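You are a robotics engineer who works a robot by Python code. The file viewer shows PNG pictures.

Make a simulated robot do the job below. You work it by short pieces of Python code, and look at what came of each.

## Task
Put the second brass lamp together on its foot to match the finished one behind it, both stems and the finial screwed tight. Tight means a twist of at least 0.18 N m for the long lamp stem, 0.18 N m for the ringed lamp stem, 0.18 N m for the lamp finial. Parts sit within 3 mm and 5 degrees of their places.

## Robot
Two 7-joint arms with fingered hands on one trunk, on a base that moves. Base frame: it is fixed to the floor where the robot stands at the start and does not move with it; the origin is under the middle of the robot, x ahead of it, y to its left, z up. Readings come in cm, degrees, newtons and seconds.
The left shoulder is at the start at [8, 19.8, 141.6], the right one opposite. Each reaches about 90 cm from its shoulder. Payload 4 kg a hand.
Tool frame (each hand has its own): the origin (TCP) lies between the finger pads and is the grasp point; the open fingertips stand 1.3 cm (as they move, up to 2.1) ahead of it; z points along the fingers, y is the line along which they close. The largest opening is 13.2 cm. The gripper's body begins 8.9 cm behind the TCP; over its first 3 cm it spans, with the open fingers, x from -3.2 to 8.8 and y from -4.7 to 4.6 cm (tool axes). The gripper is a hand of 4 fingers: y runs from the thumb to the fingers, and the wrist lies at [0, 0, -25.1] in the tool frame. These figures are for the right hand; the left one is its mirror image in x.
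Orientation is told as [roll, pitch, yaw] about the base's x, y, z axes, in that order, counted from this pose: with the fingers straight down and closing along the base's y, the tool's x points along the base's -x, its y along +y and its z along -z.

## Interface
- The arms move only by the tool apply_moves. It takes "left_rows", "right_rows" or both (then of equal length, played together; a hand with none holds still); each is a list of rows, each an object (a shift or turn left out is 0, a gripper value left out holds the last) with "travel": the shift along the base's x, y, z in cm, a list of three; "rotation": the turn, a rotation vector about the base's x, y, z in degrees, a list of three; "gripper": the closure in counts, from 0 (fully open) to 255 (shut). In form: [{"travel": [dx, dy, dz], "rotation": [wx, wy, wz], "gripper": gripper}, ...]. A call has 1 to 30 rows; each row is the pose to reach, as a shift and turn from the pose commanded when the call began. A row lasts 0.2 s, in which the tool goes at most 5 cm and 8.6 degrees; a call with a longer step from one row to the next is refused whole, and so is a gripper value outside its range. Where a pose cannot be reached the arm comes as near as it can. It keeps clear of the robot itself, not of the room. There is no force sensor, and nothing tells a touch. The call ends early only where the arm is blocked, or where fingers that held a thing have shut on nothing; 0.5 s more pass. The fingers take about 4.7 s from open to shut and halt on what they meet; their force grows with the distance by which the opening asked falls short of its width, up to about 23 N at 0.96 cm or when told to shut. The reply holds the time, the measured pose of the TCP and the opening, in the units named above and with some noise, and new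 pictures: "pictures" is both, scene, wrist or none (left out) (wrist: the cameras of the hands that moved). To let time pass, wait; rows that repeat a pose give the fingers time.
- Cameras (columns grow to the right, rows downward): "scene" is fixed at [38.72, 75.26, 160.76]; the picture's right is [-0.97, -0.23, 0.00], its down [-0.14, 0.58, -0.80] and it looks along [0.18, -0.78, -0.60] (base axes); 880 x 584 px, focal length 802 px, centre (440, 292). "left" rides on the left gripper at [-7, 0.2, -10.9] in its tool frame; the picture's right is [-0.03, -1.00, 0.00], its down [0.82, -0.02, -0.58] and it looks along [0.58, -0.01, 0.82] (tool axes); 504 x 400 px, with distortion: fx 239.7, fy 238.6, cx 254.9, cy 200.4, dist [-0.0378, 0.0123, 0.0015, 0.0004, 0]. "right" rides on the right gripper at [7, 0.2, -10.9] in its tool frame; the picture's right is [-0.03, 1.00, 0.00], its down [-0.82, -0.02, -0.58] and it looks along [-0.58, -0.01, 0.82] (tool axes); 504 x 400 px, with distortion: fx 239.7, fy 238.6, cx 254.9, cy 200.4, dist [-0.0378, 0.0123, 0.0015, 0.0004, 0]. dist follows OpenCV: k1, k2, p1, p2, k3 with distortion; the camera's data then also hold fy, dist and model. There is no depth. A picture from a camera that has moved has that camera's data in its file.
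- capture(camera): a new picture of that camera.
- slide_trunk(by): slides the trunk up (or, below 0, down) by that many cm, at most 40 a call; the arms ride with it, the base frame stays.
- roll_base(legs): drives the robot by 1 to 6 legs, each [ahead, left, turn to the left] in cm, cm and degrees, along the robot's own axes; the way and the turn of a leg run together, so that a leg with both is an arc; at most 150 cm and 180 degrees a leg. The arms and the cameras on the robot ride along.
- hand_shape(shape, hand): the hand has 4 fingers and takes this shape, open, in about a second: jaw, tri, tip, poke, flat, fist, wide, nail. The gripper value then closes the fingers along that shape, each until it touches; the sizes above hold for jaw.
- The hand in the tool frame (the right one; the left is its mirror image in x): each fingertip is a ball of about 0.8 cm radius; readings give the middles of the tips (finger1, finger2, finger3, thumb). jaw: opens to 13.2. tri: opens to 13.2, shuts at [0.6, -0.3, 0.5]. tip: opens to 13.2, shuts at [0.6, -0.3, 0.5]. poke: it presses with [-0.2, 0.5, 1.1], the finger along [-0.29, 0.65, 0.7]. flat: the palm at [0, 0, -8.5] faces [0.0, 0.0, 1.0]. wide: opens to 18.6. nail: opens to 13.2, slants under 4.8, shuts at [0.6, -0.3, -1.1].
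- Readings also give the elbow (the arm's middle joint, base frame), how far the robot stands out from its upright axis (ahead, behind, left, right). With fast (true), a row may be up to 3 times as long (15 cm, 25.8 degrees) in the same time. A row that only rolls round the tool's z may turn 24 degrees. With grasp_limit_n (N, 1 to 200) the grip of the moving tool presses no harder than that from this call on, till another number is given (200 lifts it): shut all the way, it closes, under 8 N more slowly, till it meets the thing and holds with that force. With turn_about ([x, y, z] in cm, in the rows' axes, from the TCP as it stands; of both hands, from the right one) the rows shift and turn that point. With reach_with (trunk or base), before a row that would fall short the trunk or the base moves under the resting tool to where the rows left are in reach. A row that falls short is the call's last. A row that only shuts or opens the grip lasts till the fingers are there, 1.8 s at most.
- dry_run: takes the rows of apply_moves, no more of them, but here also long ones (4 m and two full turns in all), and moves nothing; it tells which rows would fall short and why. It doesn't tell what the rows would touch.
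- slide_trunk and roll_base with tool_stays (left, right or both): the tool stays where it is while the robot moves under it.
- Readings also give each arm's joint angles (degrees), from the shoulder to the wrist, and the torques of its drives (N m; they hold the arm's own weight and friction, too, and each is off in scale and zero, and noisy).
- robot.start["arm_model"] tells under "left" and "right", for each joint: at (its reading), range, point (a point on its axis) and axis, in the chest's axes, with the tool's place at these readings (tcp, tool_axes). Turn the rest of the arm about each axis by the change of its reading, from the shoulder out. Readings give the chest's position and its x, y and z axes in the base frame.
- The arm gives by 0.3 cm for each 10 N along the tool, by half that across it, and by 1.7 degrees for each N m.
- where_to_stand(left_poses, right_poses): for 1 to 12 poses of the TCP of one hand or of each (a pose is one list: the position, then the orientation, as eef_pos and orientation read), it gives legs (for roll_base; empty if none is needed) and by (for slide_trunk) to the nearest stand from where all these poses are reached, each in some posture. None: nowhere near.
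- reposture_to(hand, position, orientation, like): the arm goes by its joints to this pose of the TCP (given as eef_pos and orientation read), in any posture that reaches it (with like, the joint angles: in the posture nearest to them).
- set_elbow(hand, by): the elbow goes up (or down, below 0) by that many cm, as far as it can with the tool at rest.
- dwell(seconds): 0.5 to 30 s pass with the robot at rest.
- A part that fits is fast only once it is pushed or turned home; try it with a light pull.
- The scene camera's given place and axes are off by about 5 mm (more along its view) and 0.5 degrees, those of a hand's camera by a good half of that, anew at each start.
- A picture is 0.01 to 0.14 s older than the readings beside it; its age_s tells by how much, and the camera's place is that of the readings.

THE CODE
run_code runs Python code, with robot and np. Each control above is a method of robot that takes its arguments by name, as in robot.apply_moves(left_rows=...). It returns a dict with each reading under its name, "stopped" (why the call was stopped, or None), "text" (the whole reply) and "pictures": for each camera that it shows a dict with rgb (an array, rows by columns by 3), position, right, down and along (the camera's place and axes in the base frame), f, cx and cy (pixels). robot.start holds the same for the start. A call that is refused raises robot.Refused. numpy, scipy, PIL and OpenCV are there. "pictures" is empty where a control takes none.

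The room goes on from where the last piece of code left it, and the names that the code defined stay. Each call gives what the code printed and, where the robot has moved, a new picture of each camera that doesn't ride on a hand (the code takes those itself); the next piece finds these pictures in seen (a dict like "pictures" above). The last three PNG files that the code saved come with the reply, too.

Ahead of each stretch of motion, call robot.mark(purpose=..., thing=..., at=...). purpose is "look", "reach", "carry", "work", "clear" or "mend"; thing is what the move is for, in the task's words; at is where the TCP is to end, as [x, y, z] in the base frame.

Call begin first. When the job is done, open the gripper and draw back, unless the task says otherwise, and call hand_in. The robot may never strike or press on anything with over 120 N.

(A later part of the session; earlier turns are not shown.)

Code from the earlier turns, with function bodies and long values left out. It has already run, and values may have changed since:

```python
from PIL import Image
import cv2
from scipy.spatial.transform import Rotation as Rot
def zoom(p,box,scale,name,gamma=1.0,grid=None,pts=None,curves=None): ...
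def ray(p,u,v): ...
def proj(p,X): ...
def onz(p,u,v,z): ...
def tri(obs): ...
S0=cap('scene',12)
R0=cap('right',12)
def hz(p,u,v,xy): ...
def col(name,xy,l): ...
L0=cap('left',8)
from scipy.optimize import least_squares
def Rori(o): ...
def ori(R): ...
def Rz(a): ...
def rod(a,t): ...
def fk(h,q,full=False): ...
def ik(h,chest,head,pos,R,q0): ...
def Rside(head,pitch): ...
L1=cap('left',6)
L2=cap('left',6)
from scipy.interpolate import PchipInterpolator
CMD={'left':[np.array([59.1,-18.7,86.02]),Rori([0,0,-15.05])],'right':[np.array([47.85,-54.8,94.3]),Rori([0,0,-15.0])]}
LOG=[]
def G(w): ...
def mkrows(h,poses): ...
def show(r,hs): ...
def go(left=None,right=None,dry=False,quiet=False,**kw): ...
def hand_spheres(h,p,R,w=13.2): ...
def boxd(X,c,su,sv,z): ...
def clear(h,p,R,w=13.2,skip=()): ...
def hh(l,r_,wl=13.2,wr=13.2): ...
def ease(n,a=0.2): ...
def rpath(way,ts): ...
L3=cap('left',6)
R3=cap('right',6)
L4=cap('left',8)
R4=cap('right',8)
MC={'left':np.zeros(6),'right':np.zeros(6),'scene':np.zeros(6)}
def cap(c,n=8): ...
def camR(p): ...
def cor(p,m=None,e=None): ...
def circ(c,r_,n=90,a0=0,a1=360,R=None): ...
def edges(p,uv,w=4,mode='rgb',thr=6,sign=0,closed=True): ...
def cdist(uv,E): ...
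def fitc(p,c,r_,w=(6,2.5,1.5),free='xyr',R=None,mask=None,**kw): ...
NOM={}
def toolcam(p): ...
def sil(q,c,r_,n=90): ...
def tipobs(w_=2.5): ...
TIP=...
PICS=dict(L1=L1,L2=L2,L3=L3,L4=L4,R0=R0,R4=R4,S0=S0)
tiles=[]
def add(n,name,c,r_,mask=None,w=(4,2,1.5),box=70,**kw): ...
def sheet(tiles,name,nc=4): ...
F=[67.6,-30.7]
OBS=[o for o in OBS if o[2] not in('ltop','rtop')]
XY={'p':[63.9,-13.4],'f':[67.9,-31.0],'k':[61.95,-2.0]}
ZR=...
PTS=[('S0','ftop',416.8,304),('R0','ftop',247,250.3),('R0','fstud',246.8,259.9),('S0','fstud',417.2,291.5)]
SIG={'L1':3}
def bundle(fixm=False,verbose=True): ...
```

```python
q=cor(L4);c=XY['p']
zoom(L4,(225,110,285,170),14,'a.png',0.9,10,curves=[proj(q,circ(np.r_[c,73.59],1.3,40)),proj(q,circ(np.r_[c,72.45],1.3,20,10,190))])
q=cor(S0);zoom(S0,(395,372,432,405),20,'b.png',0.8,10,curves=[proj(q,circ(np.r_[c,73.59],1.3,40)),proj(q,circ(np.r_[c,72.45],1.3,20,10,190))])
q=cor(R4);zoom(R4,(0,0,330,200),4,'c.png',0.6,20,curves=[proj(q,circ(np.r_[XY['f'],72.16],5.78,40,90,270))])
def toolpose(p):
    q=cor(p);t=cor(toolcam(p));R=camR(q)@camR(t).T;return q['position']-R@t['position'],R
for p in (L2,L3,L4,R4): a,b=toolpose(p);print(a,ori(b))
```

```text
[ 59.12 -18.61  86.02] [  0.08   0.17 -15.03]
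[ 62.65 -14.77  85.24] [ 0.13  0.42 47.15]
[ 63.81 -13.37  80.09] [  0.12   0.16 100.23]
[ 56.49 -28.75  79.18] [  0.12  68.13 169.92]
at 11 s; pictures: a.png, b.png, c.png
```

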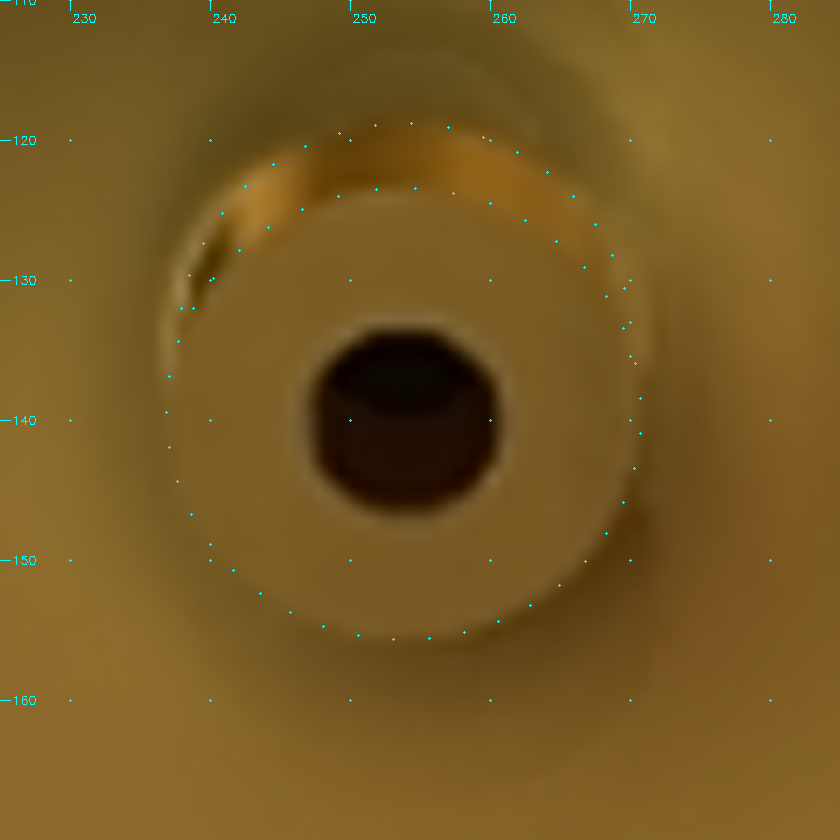

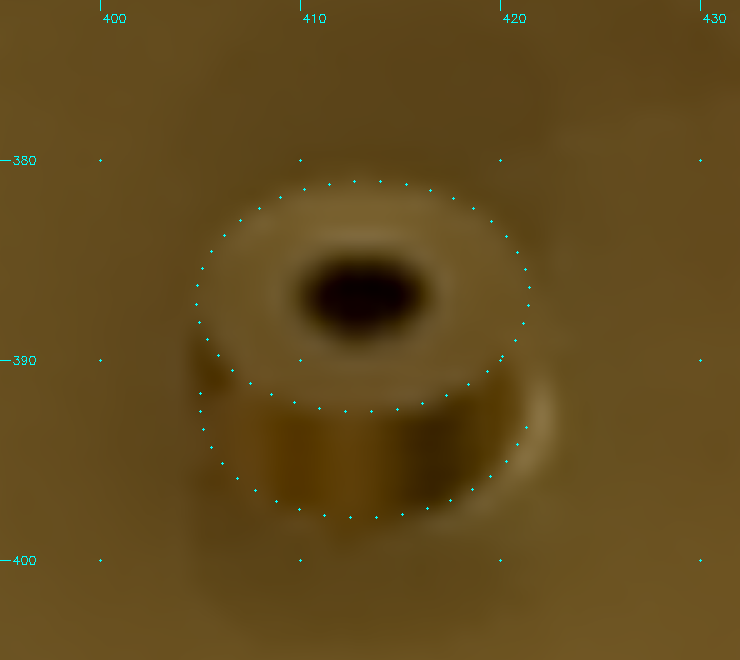

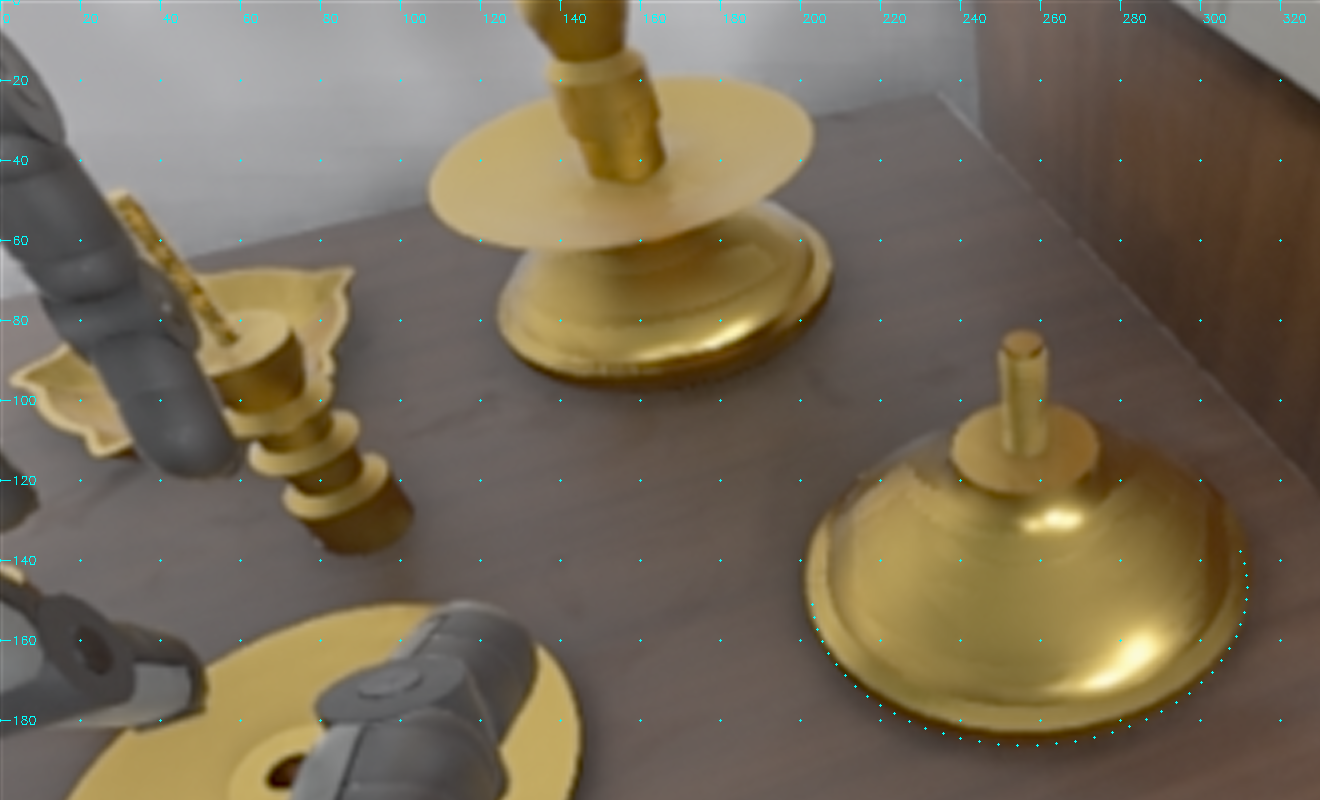

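```python
CMD['left'][0]=CMD['left'][0]+[0,0.08,0]
def yaw_of(h): return ori(CMD[h][1])[2]
YAW=[99.95]
def lpath(way,yaw=None,n=None,g=None,speed=2.5,yspan=(0,1),gspan=(0,1),a=0.25):
    P=np.array([CMD['left'][0]]+[np.array(w,float) for w in way]);d=np.r_[0,np.cumsum(np.linalg.norm(np.diff(P,axis=0),axis=1)+1e-6)]
    y0=YAW[0]+((yaw_of('left')-YAW[0]+180)%360-180);yaw=y0 if yaw is None else yaw
    if n is None: n=int(max(2,np.ceil(d[-1]/speed),np.ceil(abs(yaw-y0)/6.8/(yspan[1]-yspan[0]))))
    f=PchipInterpolator(d/d[-1],P);out=[]
    for s in ease(n,a):
        t=np.clip((s-yspan[0])/(yspan[1]-yspan[0]),0,1);gg=None
        if g is not None:
            u=np.clip((s-gspan[0])/(gspan[1]-gspan[0]),0,1);gg=G(g[0]+(g[1]-g[0])*u)
        out.append((f(s),Rori([0,0,y0+(yaw-y0)*t]),gg))
    return out
_go=go
def go(left=None,right=None,dry=False,**kw):
    try: return _go(left,right,dry=dry,**kw)
    finally:
        if left and not dry and np.allclose(CMD['left'][1],left[-1][1]):
            for _,R,_ in left: YAW[0]+=(ori(R)[2]-YAW[0]+180)%360-180
def grip(h,g,**kw): return go(**{h:[(CMD[h][0],CMD[h][1],g)]},**kw)
tgt=np.r_[XY['p'],73.85]
robot.mark(purpose='reach',thing='lamp drip plate',at=tgt.tolist())
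r=go(lpath([tgt],g=(4.8,2.6),n=6))
L5=cap('left',6)
r=grip('left',255,grasp_limit_n=10)
L6=cap('left',6)
zoom(L5,(104,50,404,350),3,'a.png',0.8);zoom(L6,(104,50,404,350),3,'b.png',0.8)
```

```text
left t 12.6 pos [63.9, -13.44, 74.0] cmd [ 63.81 -13.48  73.85] ori [0.2, 0.2, 100.2] cmd [ 0.    0.   99.95] w 2.64 chest 134.72
   q [-6.6, -7.9, 11.9, 88.1, 143.2, 112.7, -5.1] tau [-0.27, 6.25, 8.79, 6.55, -0.05, -0.1, -0.03]
   tips [[-1.76, 2.09, 0.52], [1.77, 2.03, 0.51], [1.83, -2.07, 0.49], [-1.8, -2.11, 0.51]]
left t 14.1 pos [63.89, -13.47, 74.04] cmd [ 63.81 -13.48  73.85] ori [0.2, 0.1, 100.1] cmd [ 0.    0.   99.95] w 0.0 chest 134.72
   q [-6.6, -7.9, 11.9, 88.2, 143.2, 112.7, -5.1] tau [0.3, 6.85, 8.64, 6.09, -0.3, -0.13, -0.1]
   tips [[-1.81, 0.64, 0.64], [1.82, 0.74, 0.58], [1.79, -0.71, 0.5], [-1.83, -0.6, 0.6]]
at 14 s; pictures: scene, a.png, b.png
```

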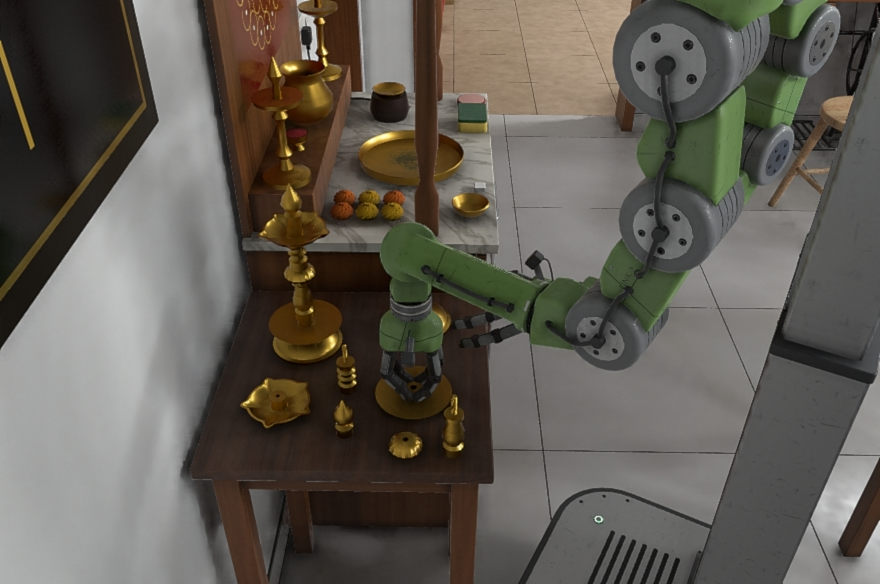

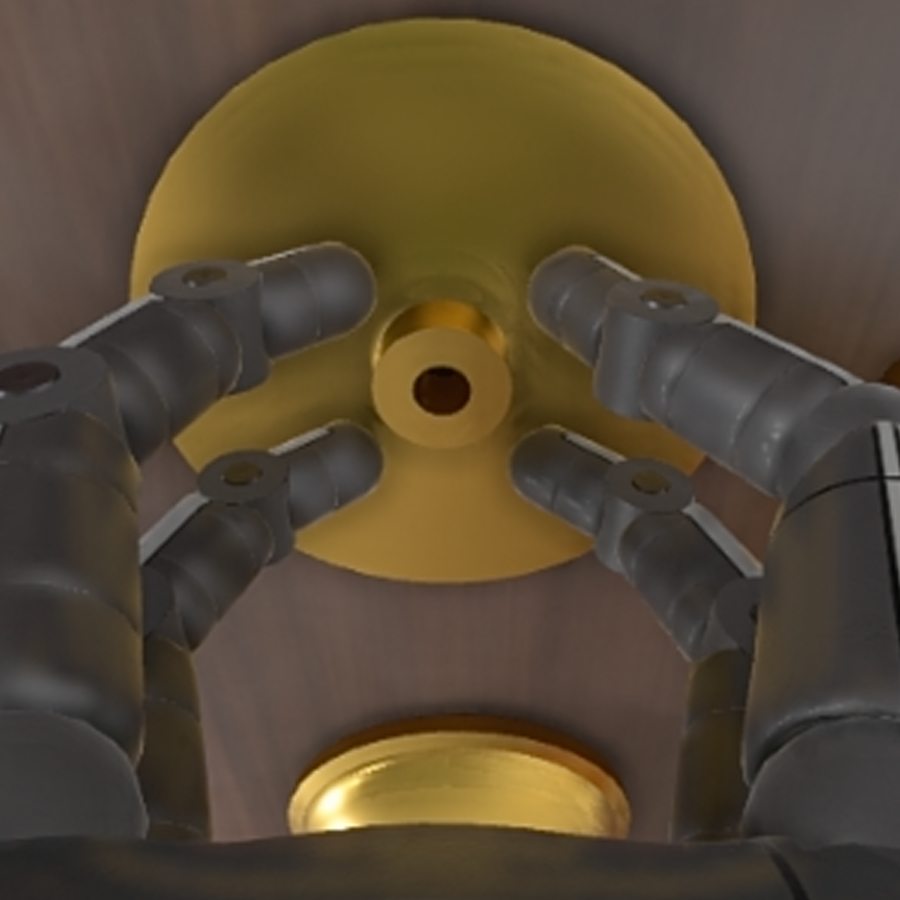

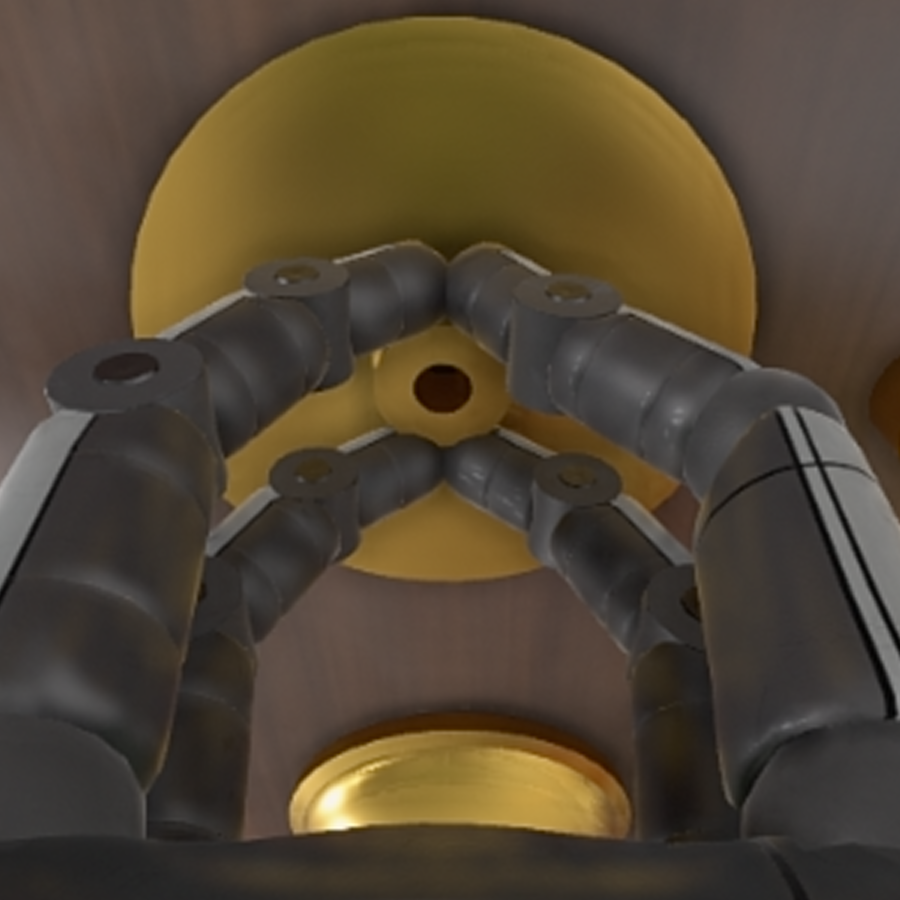

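```python
robot.mark(purpose='carry',thing='lamp drip plate',at=[*XY['f'],77.9])
r=go(lpath([np.r_[XY['p'],75.6]],n=3))
L7=cap('left',6)
def fit5(p,q,c,r_,w=(4,2,1.5),mask=None,**kw):
    x=np.r_[c,0,0]
    for ww in w:
        Rr=lambda x:Rot.from_rotvec([x[3],x[4],0],degrees=True).as_matrix()
        E=edges(p,proj(q,circ(x[:3],r_,160,R=Rr(x))),ww,**kw)
        if mask is not None:E=E[mask(E)]
        o=least_squares(lambda x:cdist(proj(q,circ(x[:3],r_,360,R=Rr(x))),E),x,loss='cauchy',f_scale=0.3);x=o.x
    return x,E
def inhand_plate(p):
    t=toolcam(p);x,E=fit5(p,cor(t),[0,0,1.3],ZR['prim'][1],mode='l',sign=-1,thr=6)
    c,r_,E,sd=fitc(t,[0,0,x[2]-0.92],0.53,w=(4,2,1.5),mode='l',sign=1)
    print('rim',x,'hole',c,round(r_,3));return x,c
for p in(L5,L6,L7): inhand_plate(p)
zoom(L7,(104,50,404,350),3,'a.png',0.8)
```

```text
left t 15.2 pos [63.78, -13.41, 75.76] cmd [ 63.81 -13.48  75.6 ] ori [0.1, 0.1, 100.1] cmd [ 0.    0.   99.95] w 0.0 chest 134.72
   q [-6.7, -9.1, 13.9, 90.3, 141.0, 116.8, -7.2] tau [0.2, 7.2, 8.88, 5.92, -0.12, 0.0, -0.13]
   tips [[-1.84, 0.45, 0.52], [1.77, 0.57, 0.4], [1.78, -0.57, 0.46], [-1.78, -0.43, 0.47]]
rim [ 0.07  0.12  1.27  0.22 -0.34] hole [0.06 0.13 0.35] 0.534
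rim [ 0.04  0.11  1.3   0.04 -0.33] hole [0.03 0.11 0.38] 0.533
rim [ 0.03  0.03  2.92 -0.02 -0.25] hole [0.08 0.06 2.  ] 0.482
at 15 s; pictures: scene, a.png
```

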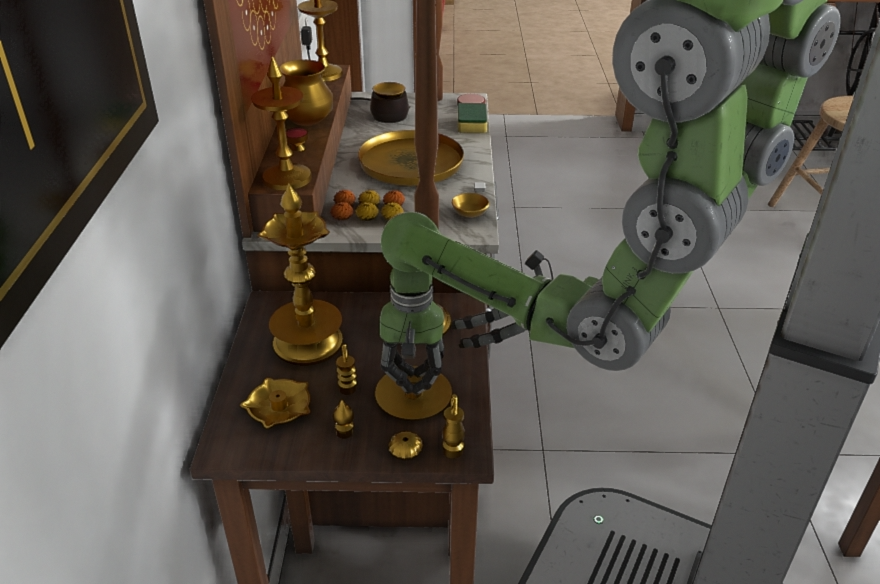

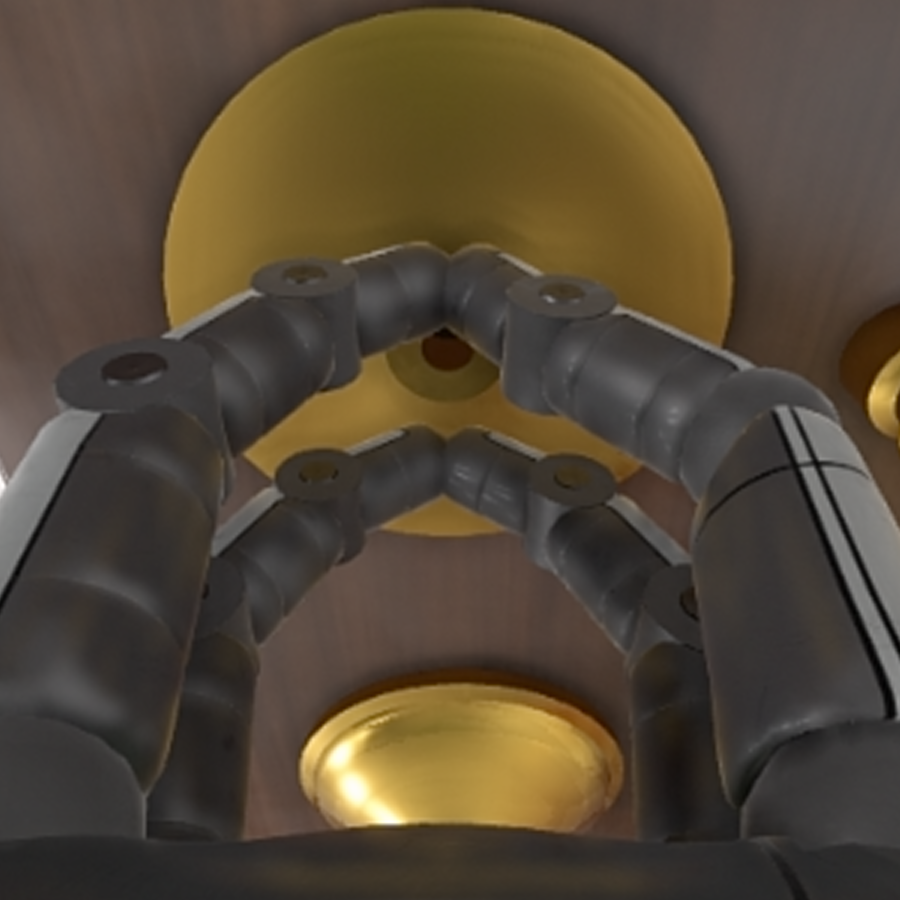

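```python
R5=cap('right',8);S1=cap('scene',8)
for p in (R4,R5):
    q=dict(p);q['e']=R4['e']
    for k in ('position','right','down','along'): q[k]=R4[k]
    print(fitc(q,np.r_[XY['p'],72.67],5.97,mode='l',sign=-1,w=(2,1.5),free='xy')[0],fitc(q,np.r_[XY['f'],72.75],5.77,mode='l',sign=-1,w=(2,1.5),free='xy',mask=lambda E:E[:,1]>140)[0])
for p in (S0,S1): print(fitc(p,np.r_[XY['p'],72.67],6.01,mode='l',sign=-1,w=(2,1.5),free='xy',mask=lambda E:E[:,1]>388)[0])
a=zoom(L6,(190,115,320,225),5,None,0.7);b=zoom(L7,(190,115,320,225),5,None,0.7)
Image.fromarray(np.hstack([a,b])).save('a.png')
zoom(R5,(0,50,250,280),4,'b.png',0.7)
print(LOG[-2][0]['text']);print(LOG[-1][0]['text'])
```

```text
[ 63.81 -13.47  72.67] [ 67.8  -30.9   72.75]
[ 63.78 -13.47  72.67] [ 67.79 -30.89  72.75]
[ 63.82 -13.47  72.67]
[ 63.83 -13.46  72.67]
time_s: 14.1
left_eef_pos: [63.89, -13.47, 74.04]
left_orientation: [0.2, 0.1, 100.1]
left_gripper_width: 0.0
left_shape: jaw
left_fingertips: [[-1.81, 0.64, 0.64], [1.82, 0.74, 0.58], [1.79, -0.71, 0.5], [-1.83, -0.6, 0.6]]
left_joint angles: [-6.6, -7.9, 11.9, 88.2, 143.2, 112.7, -5.1]
left_joint torques: [0.3, 6.85, 8.64, 6.09, -0.3, -0.13, -0.1]
left_elbow: [35.5, -1.96, 101.59]
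right_eef_pos: [56.45, -28.64, 79.23]
right_orientation: [-0.1, 68.1, 169.8]
right_gripper_width: 13.17
right_shape: jaw
right_fingertips: [[1.85, 7.38, 0.6], [-1.84, 7.42, 0.44], [-1.76, -7.35, 0.45], [1.77, -7.43, 0.49]]
right_joint angles: [-69.1, -39.6, 36.3, 68.2, 82.3, 68.7, -2.0]
right_joint torques: [1.22, 0.17, 5.94, 6.78, -0.91, -0.12, -0.23]
right_elbow: [18.14, -45.82, 104.43]
left joints allow a turn about the tool's z of: [170.0, -170.0]
trunk travel left (down, up): [-75.5, 8.5]
robot x, y, heading: [20.32, -18.1, -14.8]
stands out: [46.7, 27.5, 27.5, 38.1]
chest position: [20.45, -18.18, 134.72]
chest axes: [[0.9657, -0.2596, -0.0009], [0.2596, 0.9657, 0.0002], [0.0008, -0.0004, 1.0]]
time_s: 15.2
left_eef_pos: [63.78, -13.41, 75.76]
left_orientation: [0.1, 0.1, 100.1]
left_gripper_width: 0.0
left_shape: jaw
left_fingertips: [[-1.84, 0.45, 0.52], [1.77, 0.57, 0.4], [1.78, -0.57, 0.46], [-1.78, -0.43, 0.47]]
left_joint angles: [-6.7, -9.1, 13.9, 90.3, 141.0, 116.8, -7.2]
left_joint torques: [0.2, 7.2, 8.88, 5.92, -0.12, 0.0, -0.13]
left_elbow: [35.21, -1.94, 101.54]
right_eef_pos: [56.46, -28.62, 79.23]
right_orientation: [-0.1, 68.1, 169.8]
right_gripper_width: 13.17
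right_shape: jaw
right_fingertips: [[1.85, 7.38, 0.6], [-1.84, 7.42, 0.44], [-1.76, -7.35, 0.45], [1.77, -7.43, 0.49]]
right_joint angles: [-69.1, -39.6, 36.3, 68.2, 82.3, 68.7, -2.0]
right_joint torques: [1.2, 0.03, 6.03, 6.82, -0.9, -0.11, -0.25]
right_elbow: [18.14, -45.82, 104.43]
left joints allow a turn about the tool's z of: [160.0, -180.0]
trunk travel left (down, up): [-75.5, 8.5]
robot x, y, heading: [20.32, -18.09, -14.8]
stands out: [46.7, 27.5, 27.5, 38.1]
chest position: [20.45, -18.16, 134.72]
chest axes: [[0.9657, -0.2595, -0.0009], [0.2595, 0.9657, 0.0001], [0.0008, -0.0003, 1.0]]
at 15 s; pictures: a.png, b.png
```

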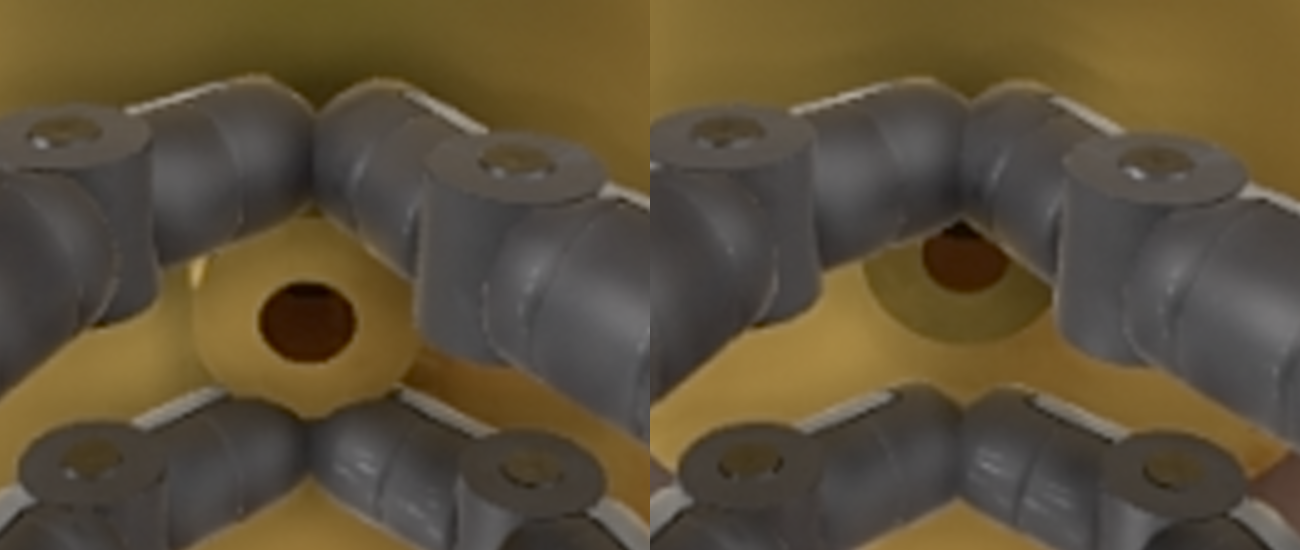

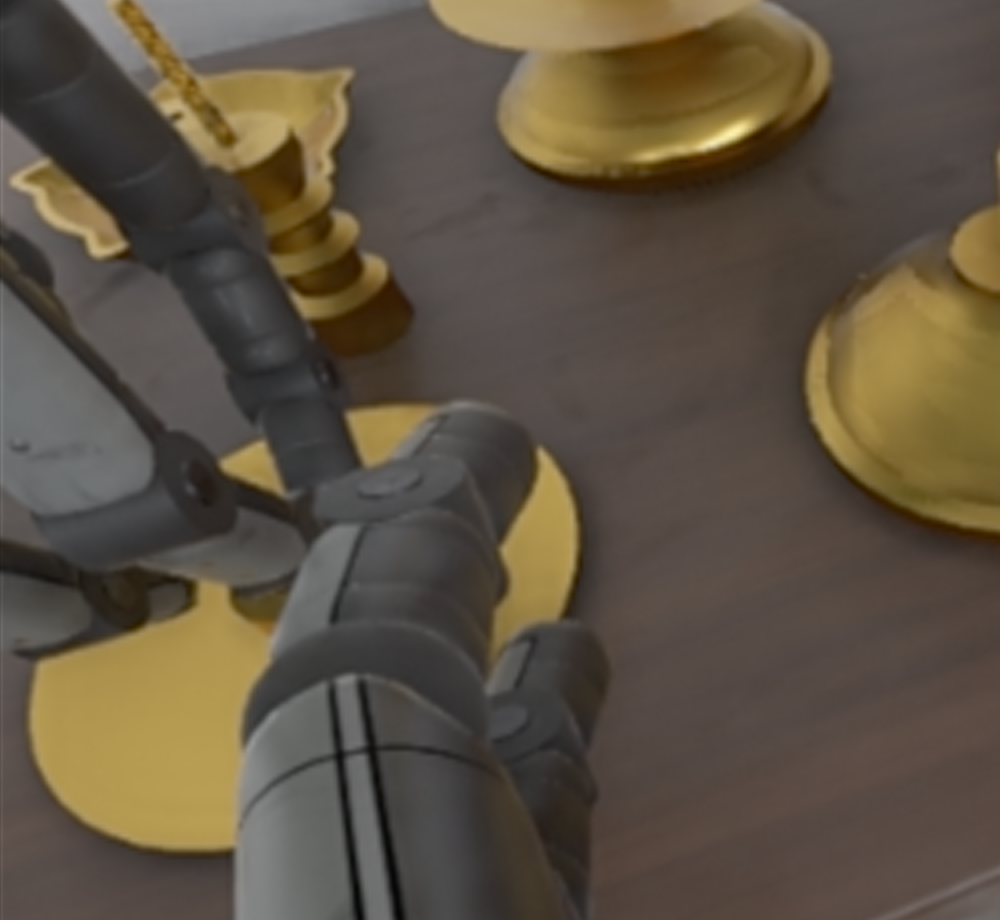

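```python
Rl=CMD['left'][1]
tgt=np.r_[XY['p'],73.76]+1.8*Rl[:,0]+[-0.08,0,0]
robot.mark(purpose='mend',thing='lamp drip plate',at=tgt.tolist())
p0=CMD['left'][0].copy();rows=[]
for s,zz,w in [(0.1,75.6,0.6),(0.3,75.6,1.2),(0.5,75.6,1.8),(0.7,75.6,2.4),(0.9,75.6,3.0),(1,75.5,3.5),(1,75.2,3.6),(1,74.7,3.6),(1,74.1,3.6),(1,tgt[2],3.6)]:
    rows.append((np.r_[(p0+(tgt-p0)*s)[:2],zz],Rl,G(w)))
r=go(rows,grasp_limit_n=200)
L8=cap('left',4)
r=grip('left',255)
L9=cap('left',4)
def inhand_plate(p,c0=[-1.8,0,1.2]):
    t=toolcam(p);x,E=fit5(p,cor(t),c0,ZR['prim'][1],w=(8,3,1.5),mode='l',sign=-1,thr=6)
    c,r_,E,sd=fitc(t,x[:3]-[0,0,0.92],0.53,w=(4,2,1.5),mode='l',sign=1)
    print('rim',x,'hole',c,round(r_,3));return x,c
inhand_plate(L8);inhand_plate(L9)
zoom(L9,(104,10,404,310),3,'a.png',0.8)
```

```text
left t 17.5 pos [63.91, -15.27, 74.07] cmd [ 64.04 -15.26  73.76] ori [0.3, 0.2, 100.1] cmd [ 0.    0.   99.95] w 3.71 chest 134.78
   q [-9.2, -6.5, 11.7, 86.8, 143.5, 112.3, -2.3] tau [-1.02, 5.64, 7.41, 5.25, 0.2, -0.1, -0.01]
   tips [[-1.75, 2.53, 0.51], [1.75, 2.54, 0.41], [1.75, -2.67, 0.45], [-1.8, -2.64, 0.49]]
left t 19.6 pos [63.95, -15.03, 73.75] cmd [ 64.04 -15.26  73.76] ori [0.2, 0.1, 100.1] cmd [ 0.    0.   99.95] w 1.9 chest 134.77
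   q [-9.4, -6.5, 11.5, 86.7, 143.5, 112.0, -2.0] tau [-0.41, 7.59, 9.22, 6.03, 0.18, -0.02, -0.12]
   tips [[-1.81, 1.62, 0.53], [1.86, 0.61, 0.3], [1.79, -0.54, 0.33], [-1.75, -1.95, 0.55]]
rim [-1.64 -0.16  1.21  0.06 -0.47] hole [-1.66 -0.15  0.29] 0.536
rim [-1.6  -0.2   1.05 -0.08 -0.36] hole [-1.62 -0.18  0.13] 0.534
at 20 s; pictures: scene, a.png
```

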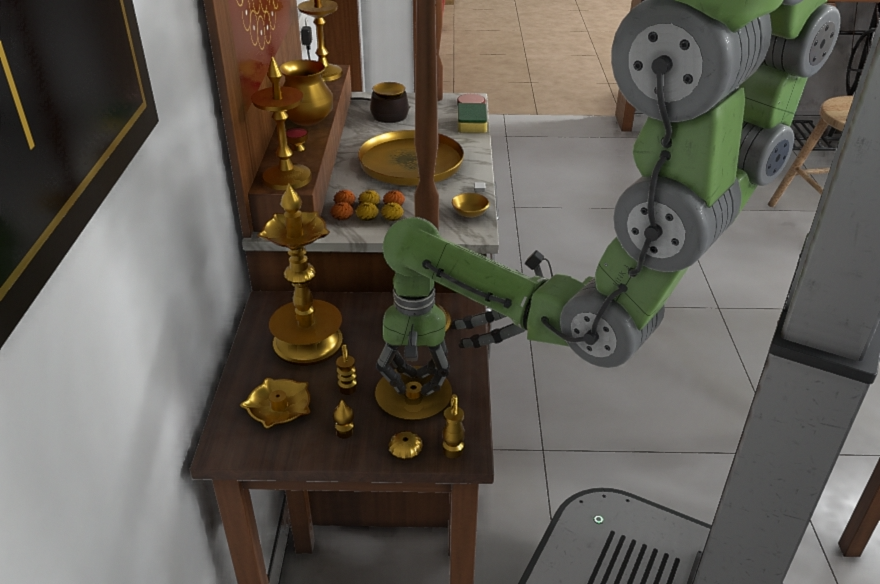

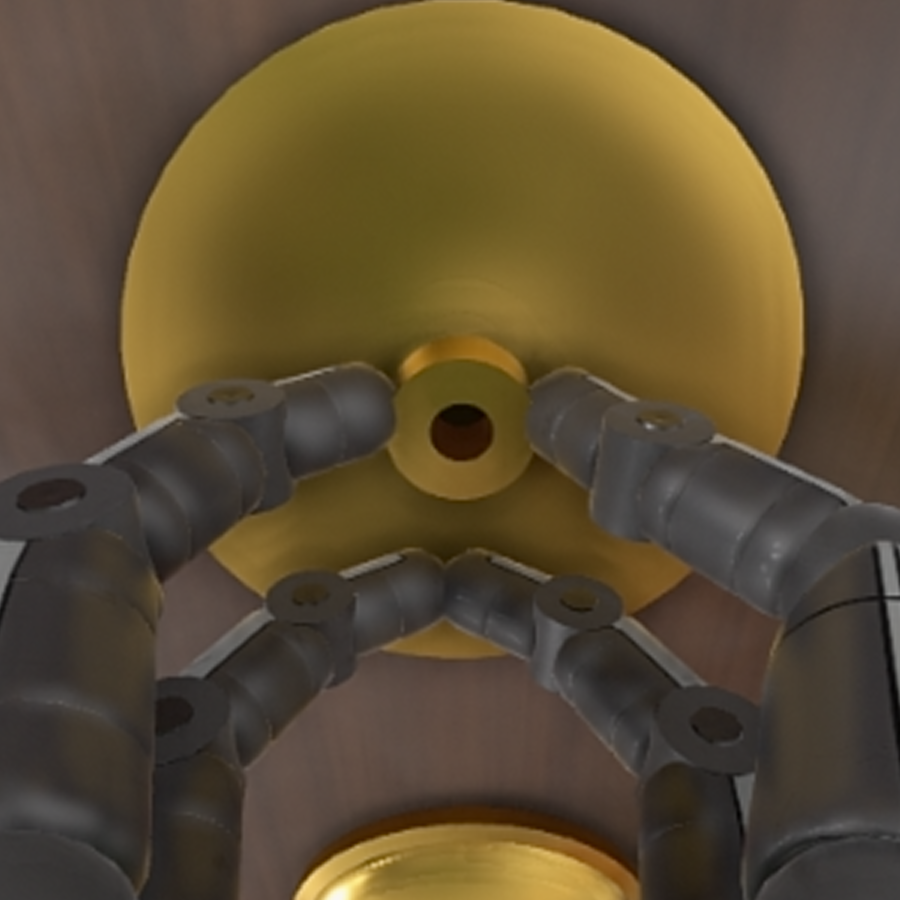

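```python
robot.mark(purpose='carry',thing='lamp drip plate',at=[68.1,-32.5,77.9])
r=go(lpath([CMD['left'][0]+[0,0,1.8]],n=3))
L10=cap('left',4);inhand_plate(L10)
zoom(L10,(104,10,404,310),3,'a.png',0.8)
```

```text
STOPPED stopped in row 3 (left hand): the held thing left the tool; the commanded pose is now the measured one
left t 20.8 pos [64.12, -15.1, 75.45] cmd [ 64.04 -15.26  75.56] ori [0.2, 0.1, 100.1] cmd [ 0.    0.   99.95] w 0.16 chest 134.77
   q [-9.2, -7.4, 13.5, 88.6, 141.3, 116.2, -4.3] tau [-0.48, 7.3, 9.18, 6.2, -0.16, 0.02, -0.14]
   tips [[-1.81, 0.63, 0.47], [1.85, 0.67, 0.53], [1.82, -0.71, 0.61], [-1.9, -1.11, 0.42]]
time_s: 20.8
left_eef_pos: [64.12, -15.1, 75.45]
left_orientation: [0.2, 0.1, 100.1]
left_gripper_width: 0.16
left_shape: jaw
left_fingertips: [[-1.81, 0.63, 0.47], [1.85, 0.67, 0.53], [1.82, -0.71, 0.61], [-1.9, -1.11, 0.42]]
left_joint angles: [-9.2, -7.4, 13.5, 88.6, 141.3, 116.2, -4.3]
left_joint torques: [-0.48, 7.3, 9.18, 6.2, -0.16, 0.02, -0.14]
left_elbow: [36.1, -2.52, 101.82]
right_eef_pos: [56.46, -28.62, 79.23]
right_orientation: [-0.1, 68.1, 169.9]
right_gripper_width: 13.17
right_shape: jaw
right_fingertips: [[1.85, 7.38, 0.6], [-1.84, 7.42, 0.44], [-1.76, -7.35, 0.45], [1.77, -7.43, 0.49]]
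right_joint angles: [-69.1, -39.6, 36.3, 68.2, 82.3, 68.7, -2.0]
right_joint torques: [1.2, 0.08, 6.03, 6.82, -0.91, -0.11, -0.24]
right_elbow: [18.14, -45.82, 104.43]
left joints allow a turn about the tool's z of: [170.0, -170.0]
trunk travel left (down, up): [-75.7, 8.3]
robot x, y, heading: [20.32, -18.1, -14.8]
stands out: [47.3, 27.5, 27.6, 38.1]
chest position: [20.4, -18.14, 134.77]
chest axes: [[0.9657, -0.2596, -0.0009], [0.2596, 0.9657, 0.0], [0.0009, -0.0003, 1.0]]
stopped in row 3 (left hand): the held thing left the tool; the commanded pose is now the measured one
Traceback (most recent call last):
  File "code25", line 3, in <module>
    r=go(lpath([CMD['left'][0]+[0,0,1.8]],n=3))
  File "code21", line 18, in go
    try: return _go(left,right,dry=dry,**kw)
                ~~~^^^^^^^^^^^^^^^^^^^^^^^^^
  File "code9", line 29, in go
    if r['stopped']: print(r['text']); raise RuntimeError('stopped')
                                       ^^^^^^^^^^^^^^^^^^^^^^^^^^^^^
RuntimeError: stopped
at 21 s; pictures: scene
```

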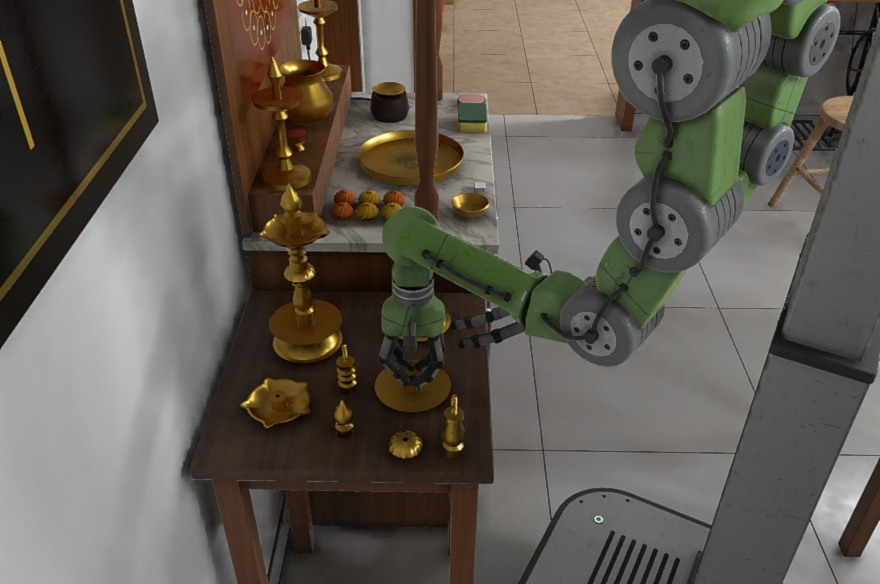

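```python
r=LOG[-1][0];CMD['left']=[np.array(r['left_eef_pos']),Rori(r['left_orientation'])]
L10=cap('left',6);R6=cap('right',6);S2=cap('scene',6)
try: inhand_plate(L10,[0,-0.1,1.3])
except Exception as e: print(e)
zoom(L10,(104,10,404,310),3,'a.png',0.8);zoom(R6,(0,50,250,280),4,'b.png',0.7);zoom(S2,(360,330,470,440),8,'c.png',0.7)
```

```text
rim [-0.27 -0.41  1.97 -6.    8.35] hole [-0.59 -0.29  1.05] 0.503
at 21 s; pictures: a.png, b.png, c.png
```

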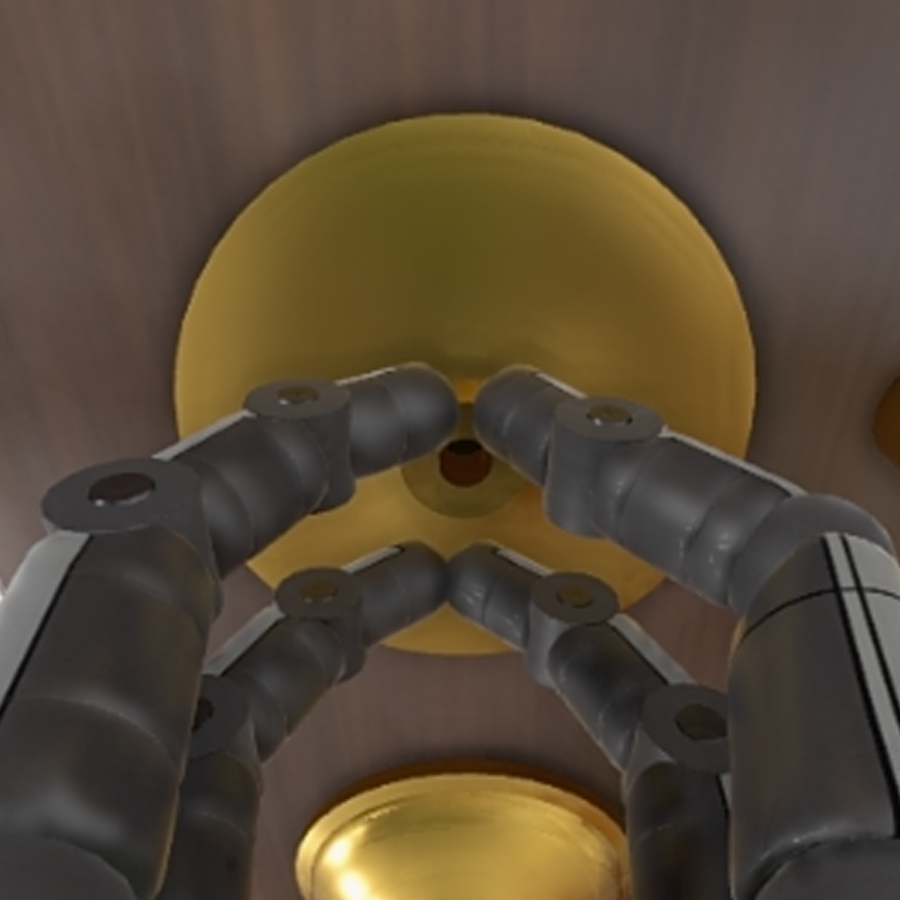

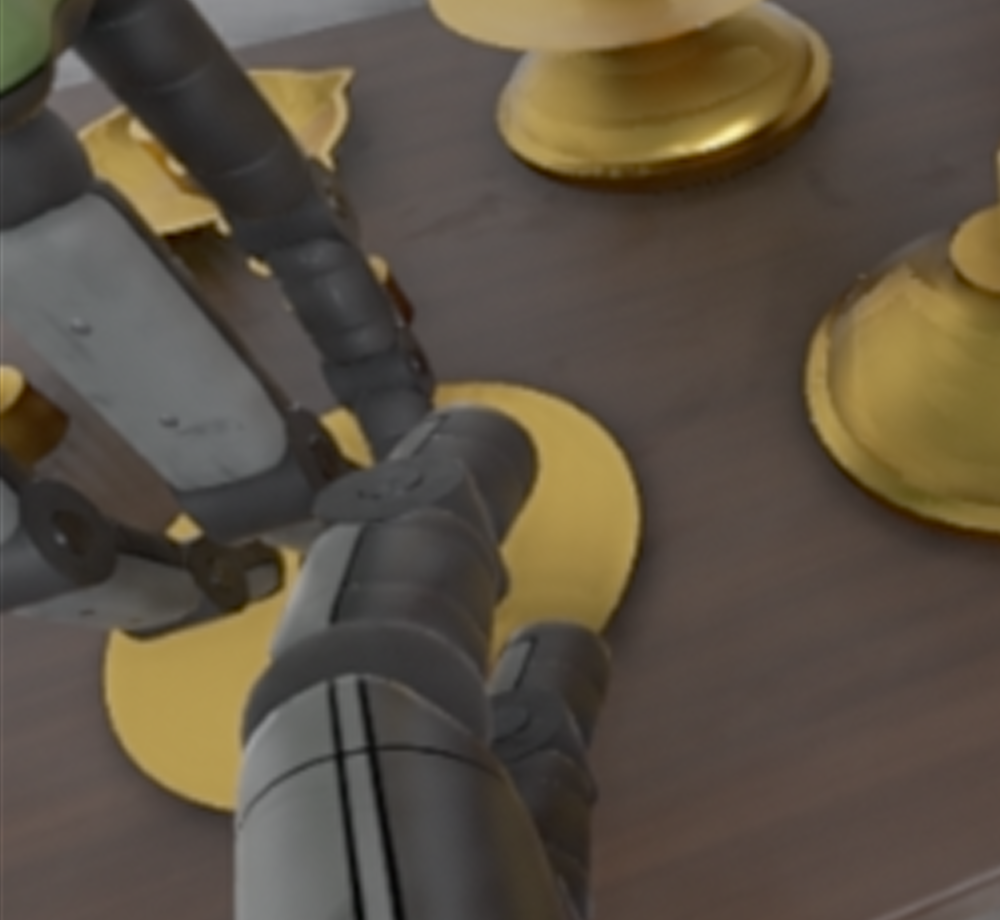

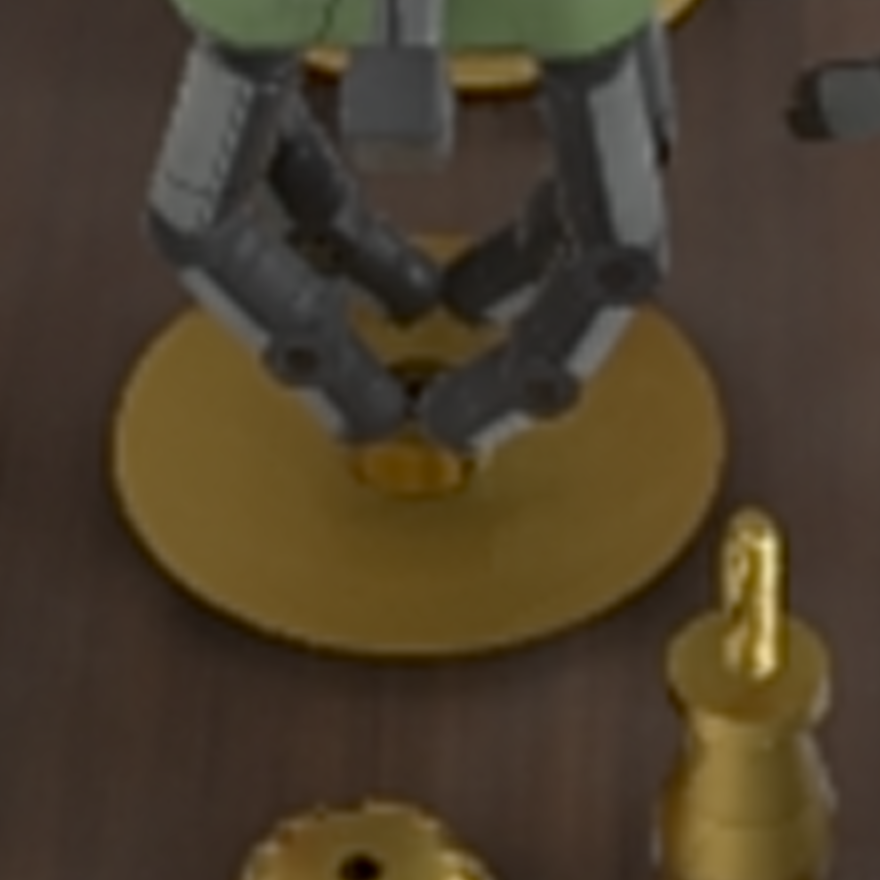

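```python
r=robot.dwell(seconds=0.5);LOG.append((r,None));show(r,['left'])
L11=cap('left',6);R7=cap('right',6);S3=cap('scene',6)
inhand_plate(L11,[-0.27,-0.4,2])
for p in (S3,R7,L11):
    x,E=fit5(p,cor(p),[64.4,-14.8,73.3],5.97,w=(10,4,2,1.5),mode='l',sign=-1,thr=8);print(p['cam'],x,len(E))
print(np.abs(L11['rgb']-L10['rgb']).mean())
zoom(L11,(190,100,320,230),8,'a.png',0.7)
```

```text
left t 21.3 pos [64.14, -15.12, 75.48] cmd [ 64.12 -15.1   75.45] ori [0.2, 0.1, 100.1] cmd [  0.2   0.1 100.1] w 0.0 chest 134.77
   q [-9.3, -7.4, 13.5, 88.6, 141.3, 116.2, -4.3] tau [-0.16, 7.1, 8.76, 6.16, -0.05, -0.05, -0.1]
   tips [[-1.86, 0.61, 0.6], [1.81, 0.68, 0.53], [1.83, -0.56, 0.61], [-1.86, -0.72, 0.61]]
rim [-0.23 -0.29  2.76  0.03 -0.4 ] hole [-0.22 -0.28  1.84] 0.518
scene [ 64.06 -13.93  73.59   0.58  -0.05] 122
right [ 64.3  -14.87  72.71  -0.13   0.04] 88
left [ 64.36 -14.86  72.68   0.25   0.04] 110
4.765302303791888
at 21 s; pictures: scene, a.png
```

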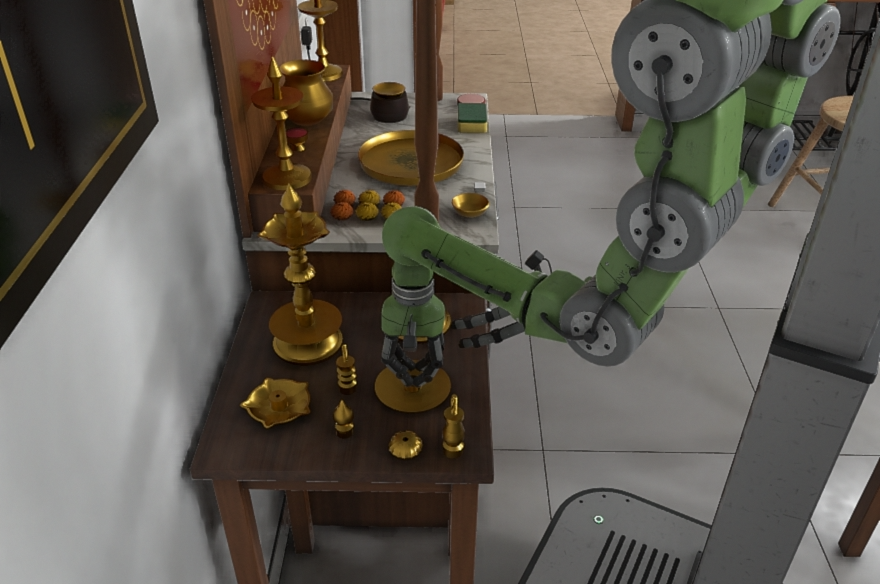

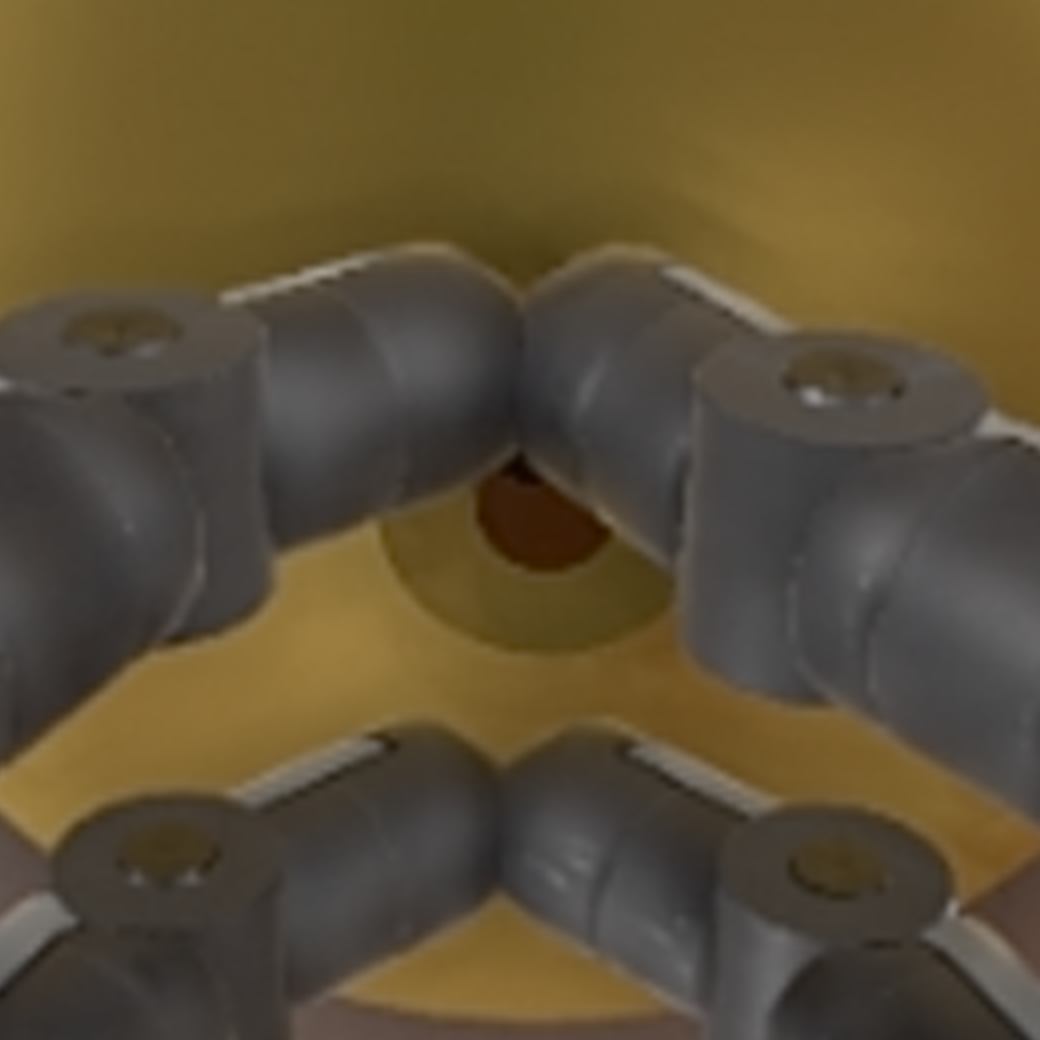

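```python
inhand_plate(L10,[-0.23,-0.29,2.76])
q=cor(toolcam(L9))
tp=LOG[-3][0]['left_fingertips'];print(tp)
zoom(L9,(150,100,370,230),6,'a.png',0.6,curves=[sil(q,np.array(c),0.8,36) for c in tp]+[proj(q,circ([-1.62,-0.18,0.13],1.3,40))])
zoom(L8,(150,100,370,230),6,'b.png',0.6)
zoom(L9,(200,110,320,190),11,'c.png',0.6)
for r_,_ in LOG: print(r_['time_s'],r_['left_joint torques'],r_['left_eef_pos'],r_['left_gripper_width'])
```

```text
rim [-0.2  -0.31  2.72  0.   -0.47] hole [-0.21 -0.31  1.8 ] 0.534
[[-1.81, 1.62, 0.53], [1.86, 0.61, 0.3], [1.79, -0.54, 0.33], [-1.75, -1.95, 0.55]]
7.6 [-0.11, 5.93, 9.81, 6.24, -0.05, -0.04, -0.09] [62.65, -14.86, 85.31] 6.73
11.0 [0.11, 6.61, 8.8, 6.2, 0.02, -0.09, -0.01] [63.76, -13.43, 80.08] 4.74
12.6 [-0.27, 6.25, 8.79, 6.55, -0.05, -0.1, -0.03] [63.9, -13.44, 74.0] 2.64
14.1 [0.3, 6.85, 8.64, 6.09, -0.3, -0.13, -0.1] [63.89, -13.47, 74.04] 0.0
15.2 [0.2, 7.2, 8.88, 5.92, -0.12, 0.0, -0.13] [63.78, -13.41, 75.76] 0.0
17.5 [-1.02, 5.64, 7.41, 5.25, 0.2, -0.1, -0.01] [63.91, -15.27, 74.07] 3.71
19.6 [-0.41, 7.59, 9.22, 6.03, 0.18, -0.02, -0.12] [63.95, -15.03, 73.75] 1.9
20.8 [-0.48, 7.3, 9.18, 6.2, -0.16, 0.02, -0.14] [64.12, -15.1, 75.45] 0.16
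21.3 [-0.16, 7.1, 8.76, 6.16, -0.05, -0.05, -0.1] [64.14, -15.12, 75.48] 0.0
at 21 s; pictures: a.png, b.png, c.png
```

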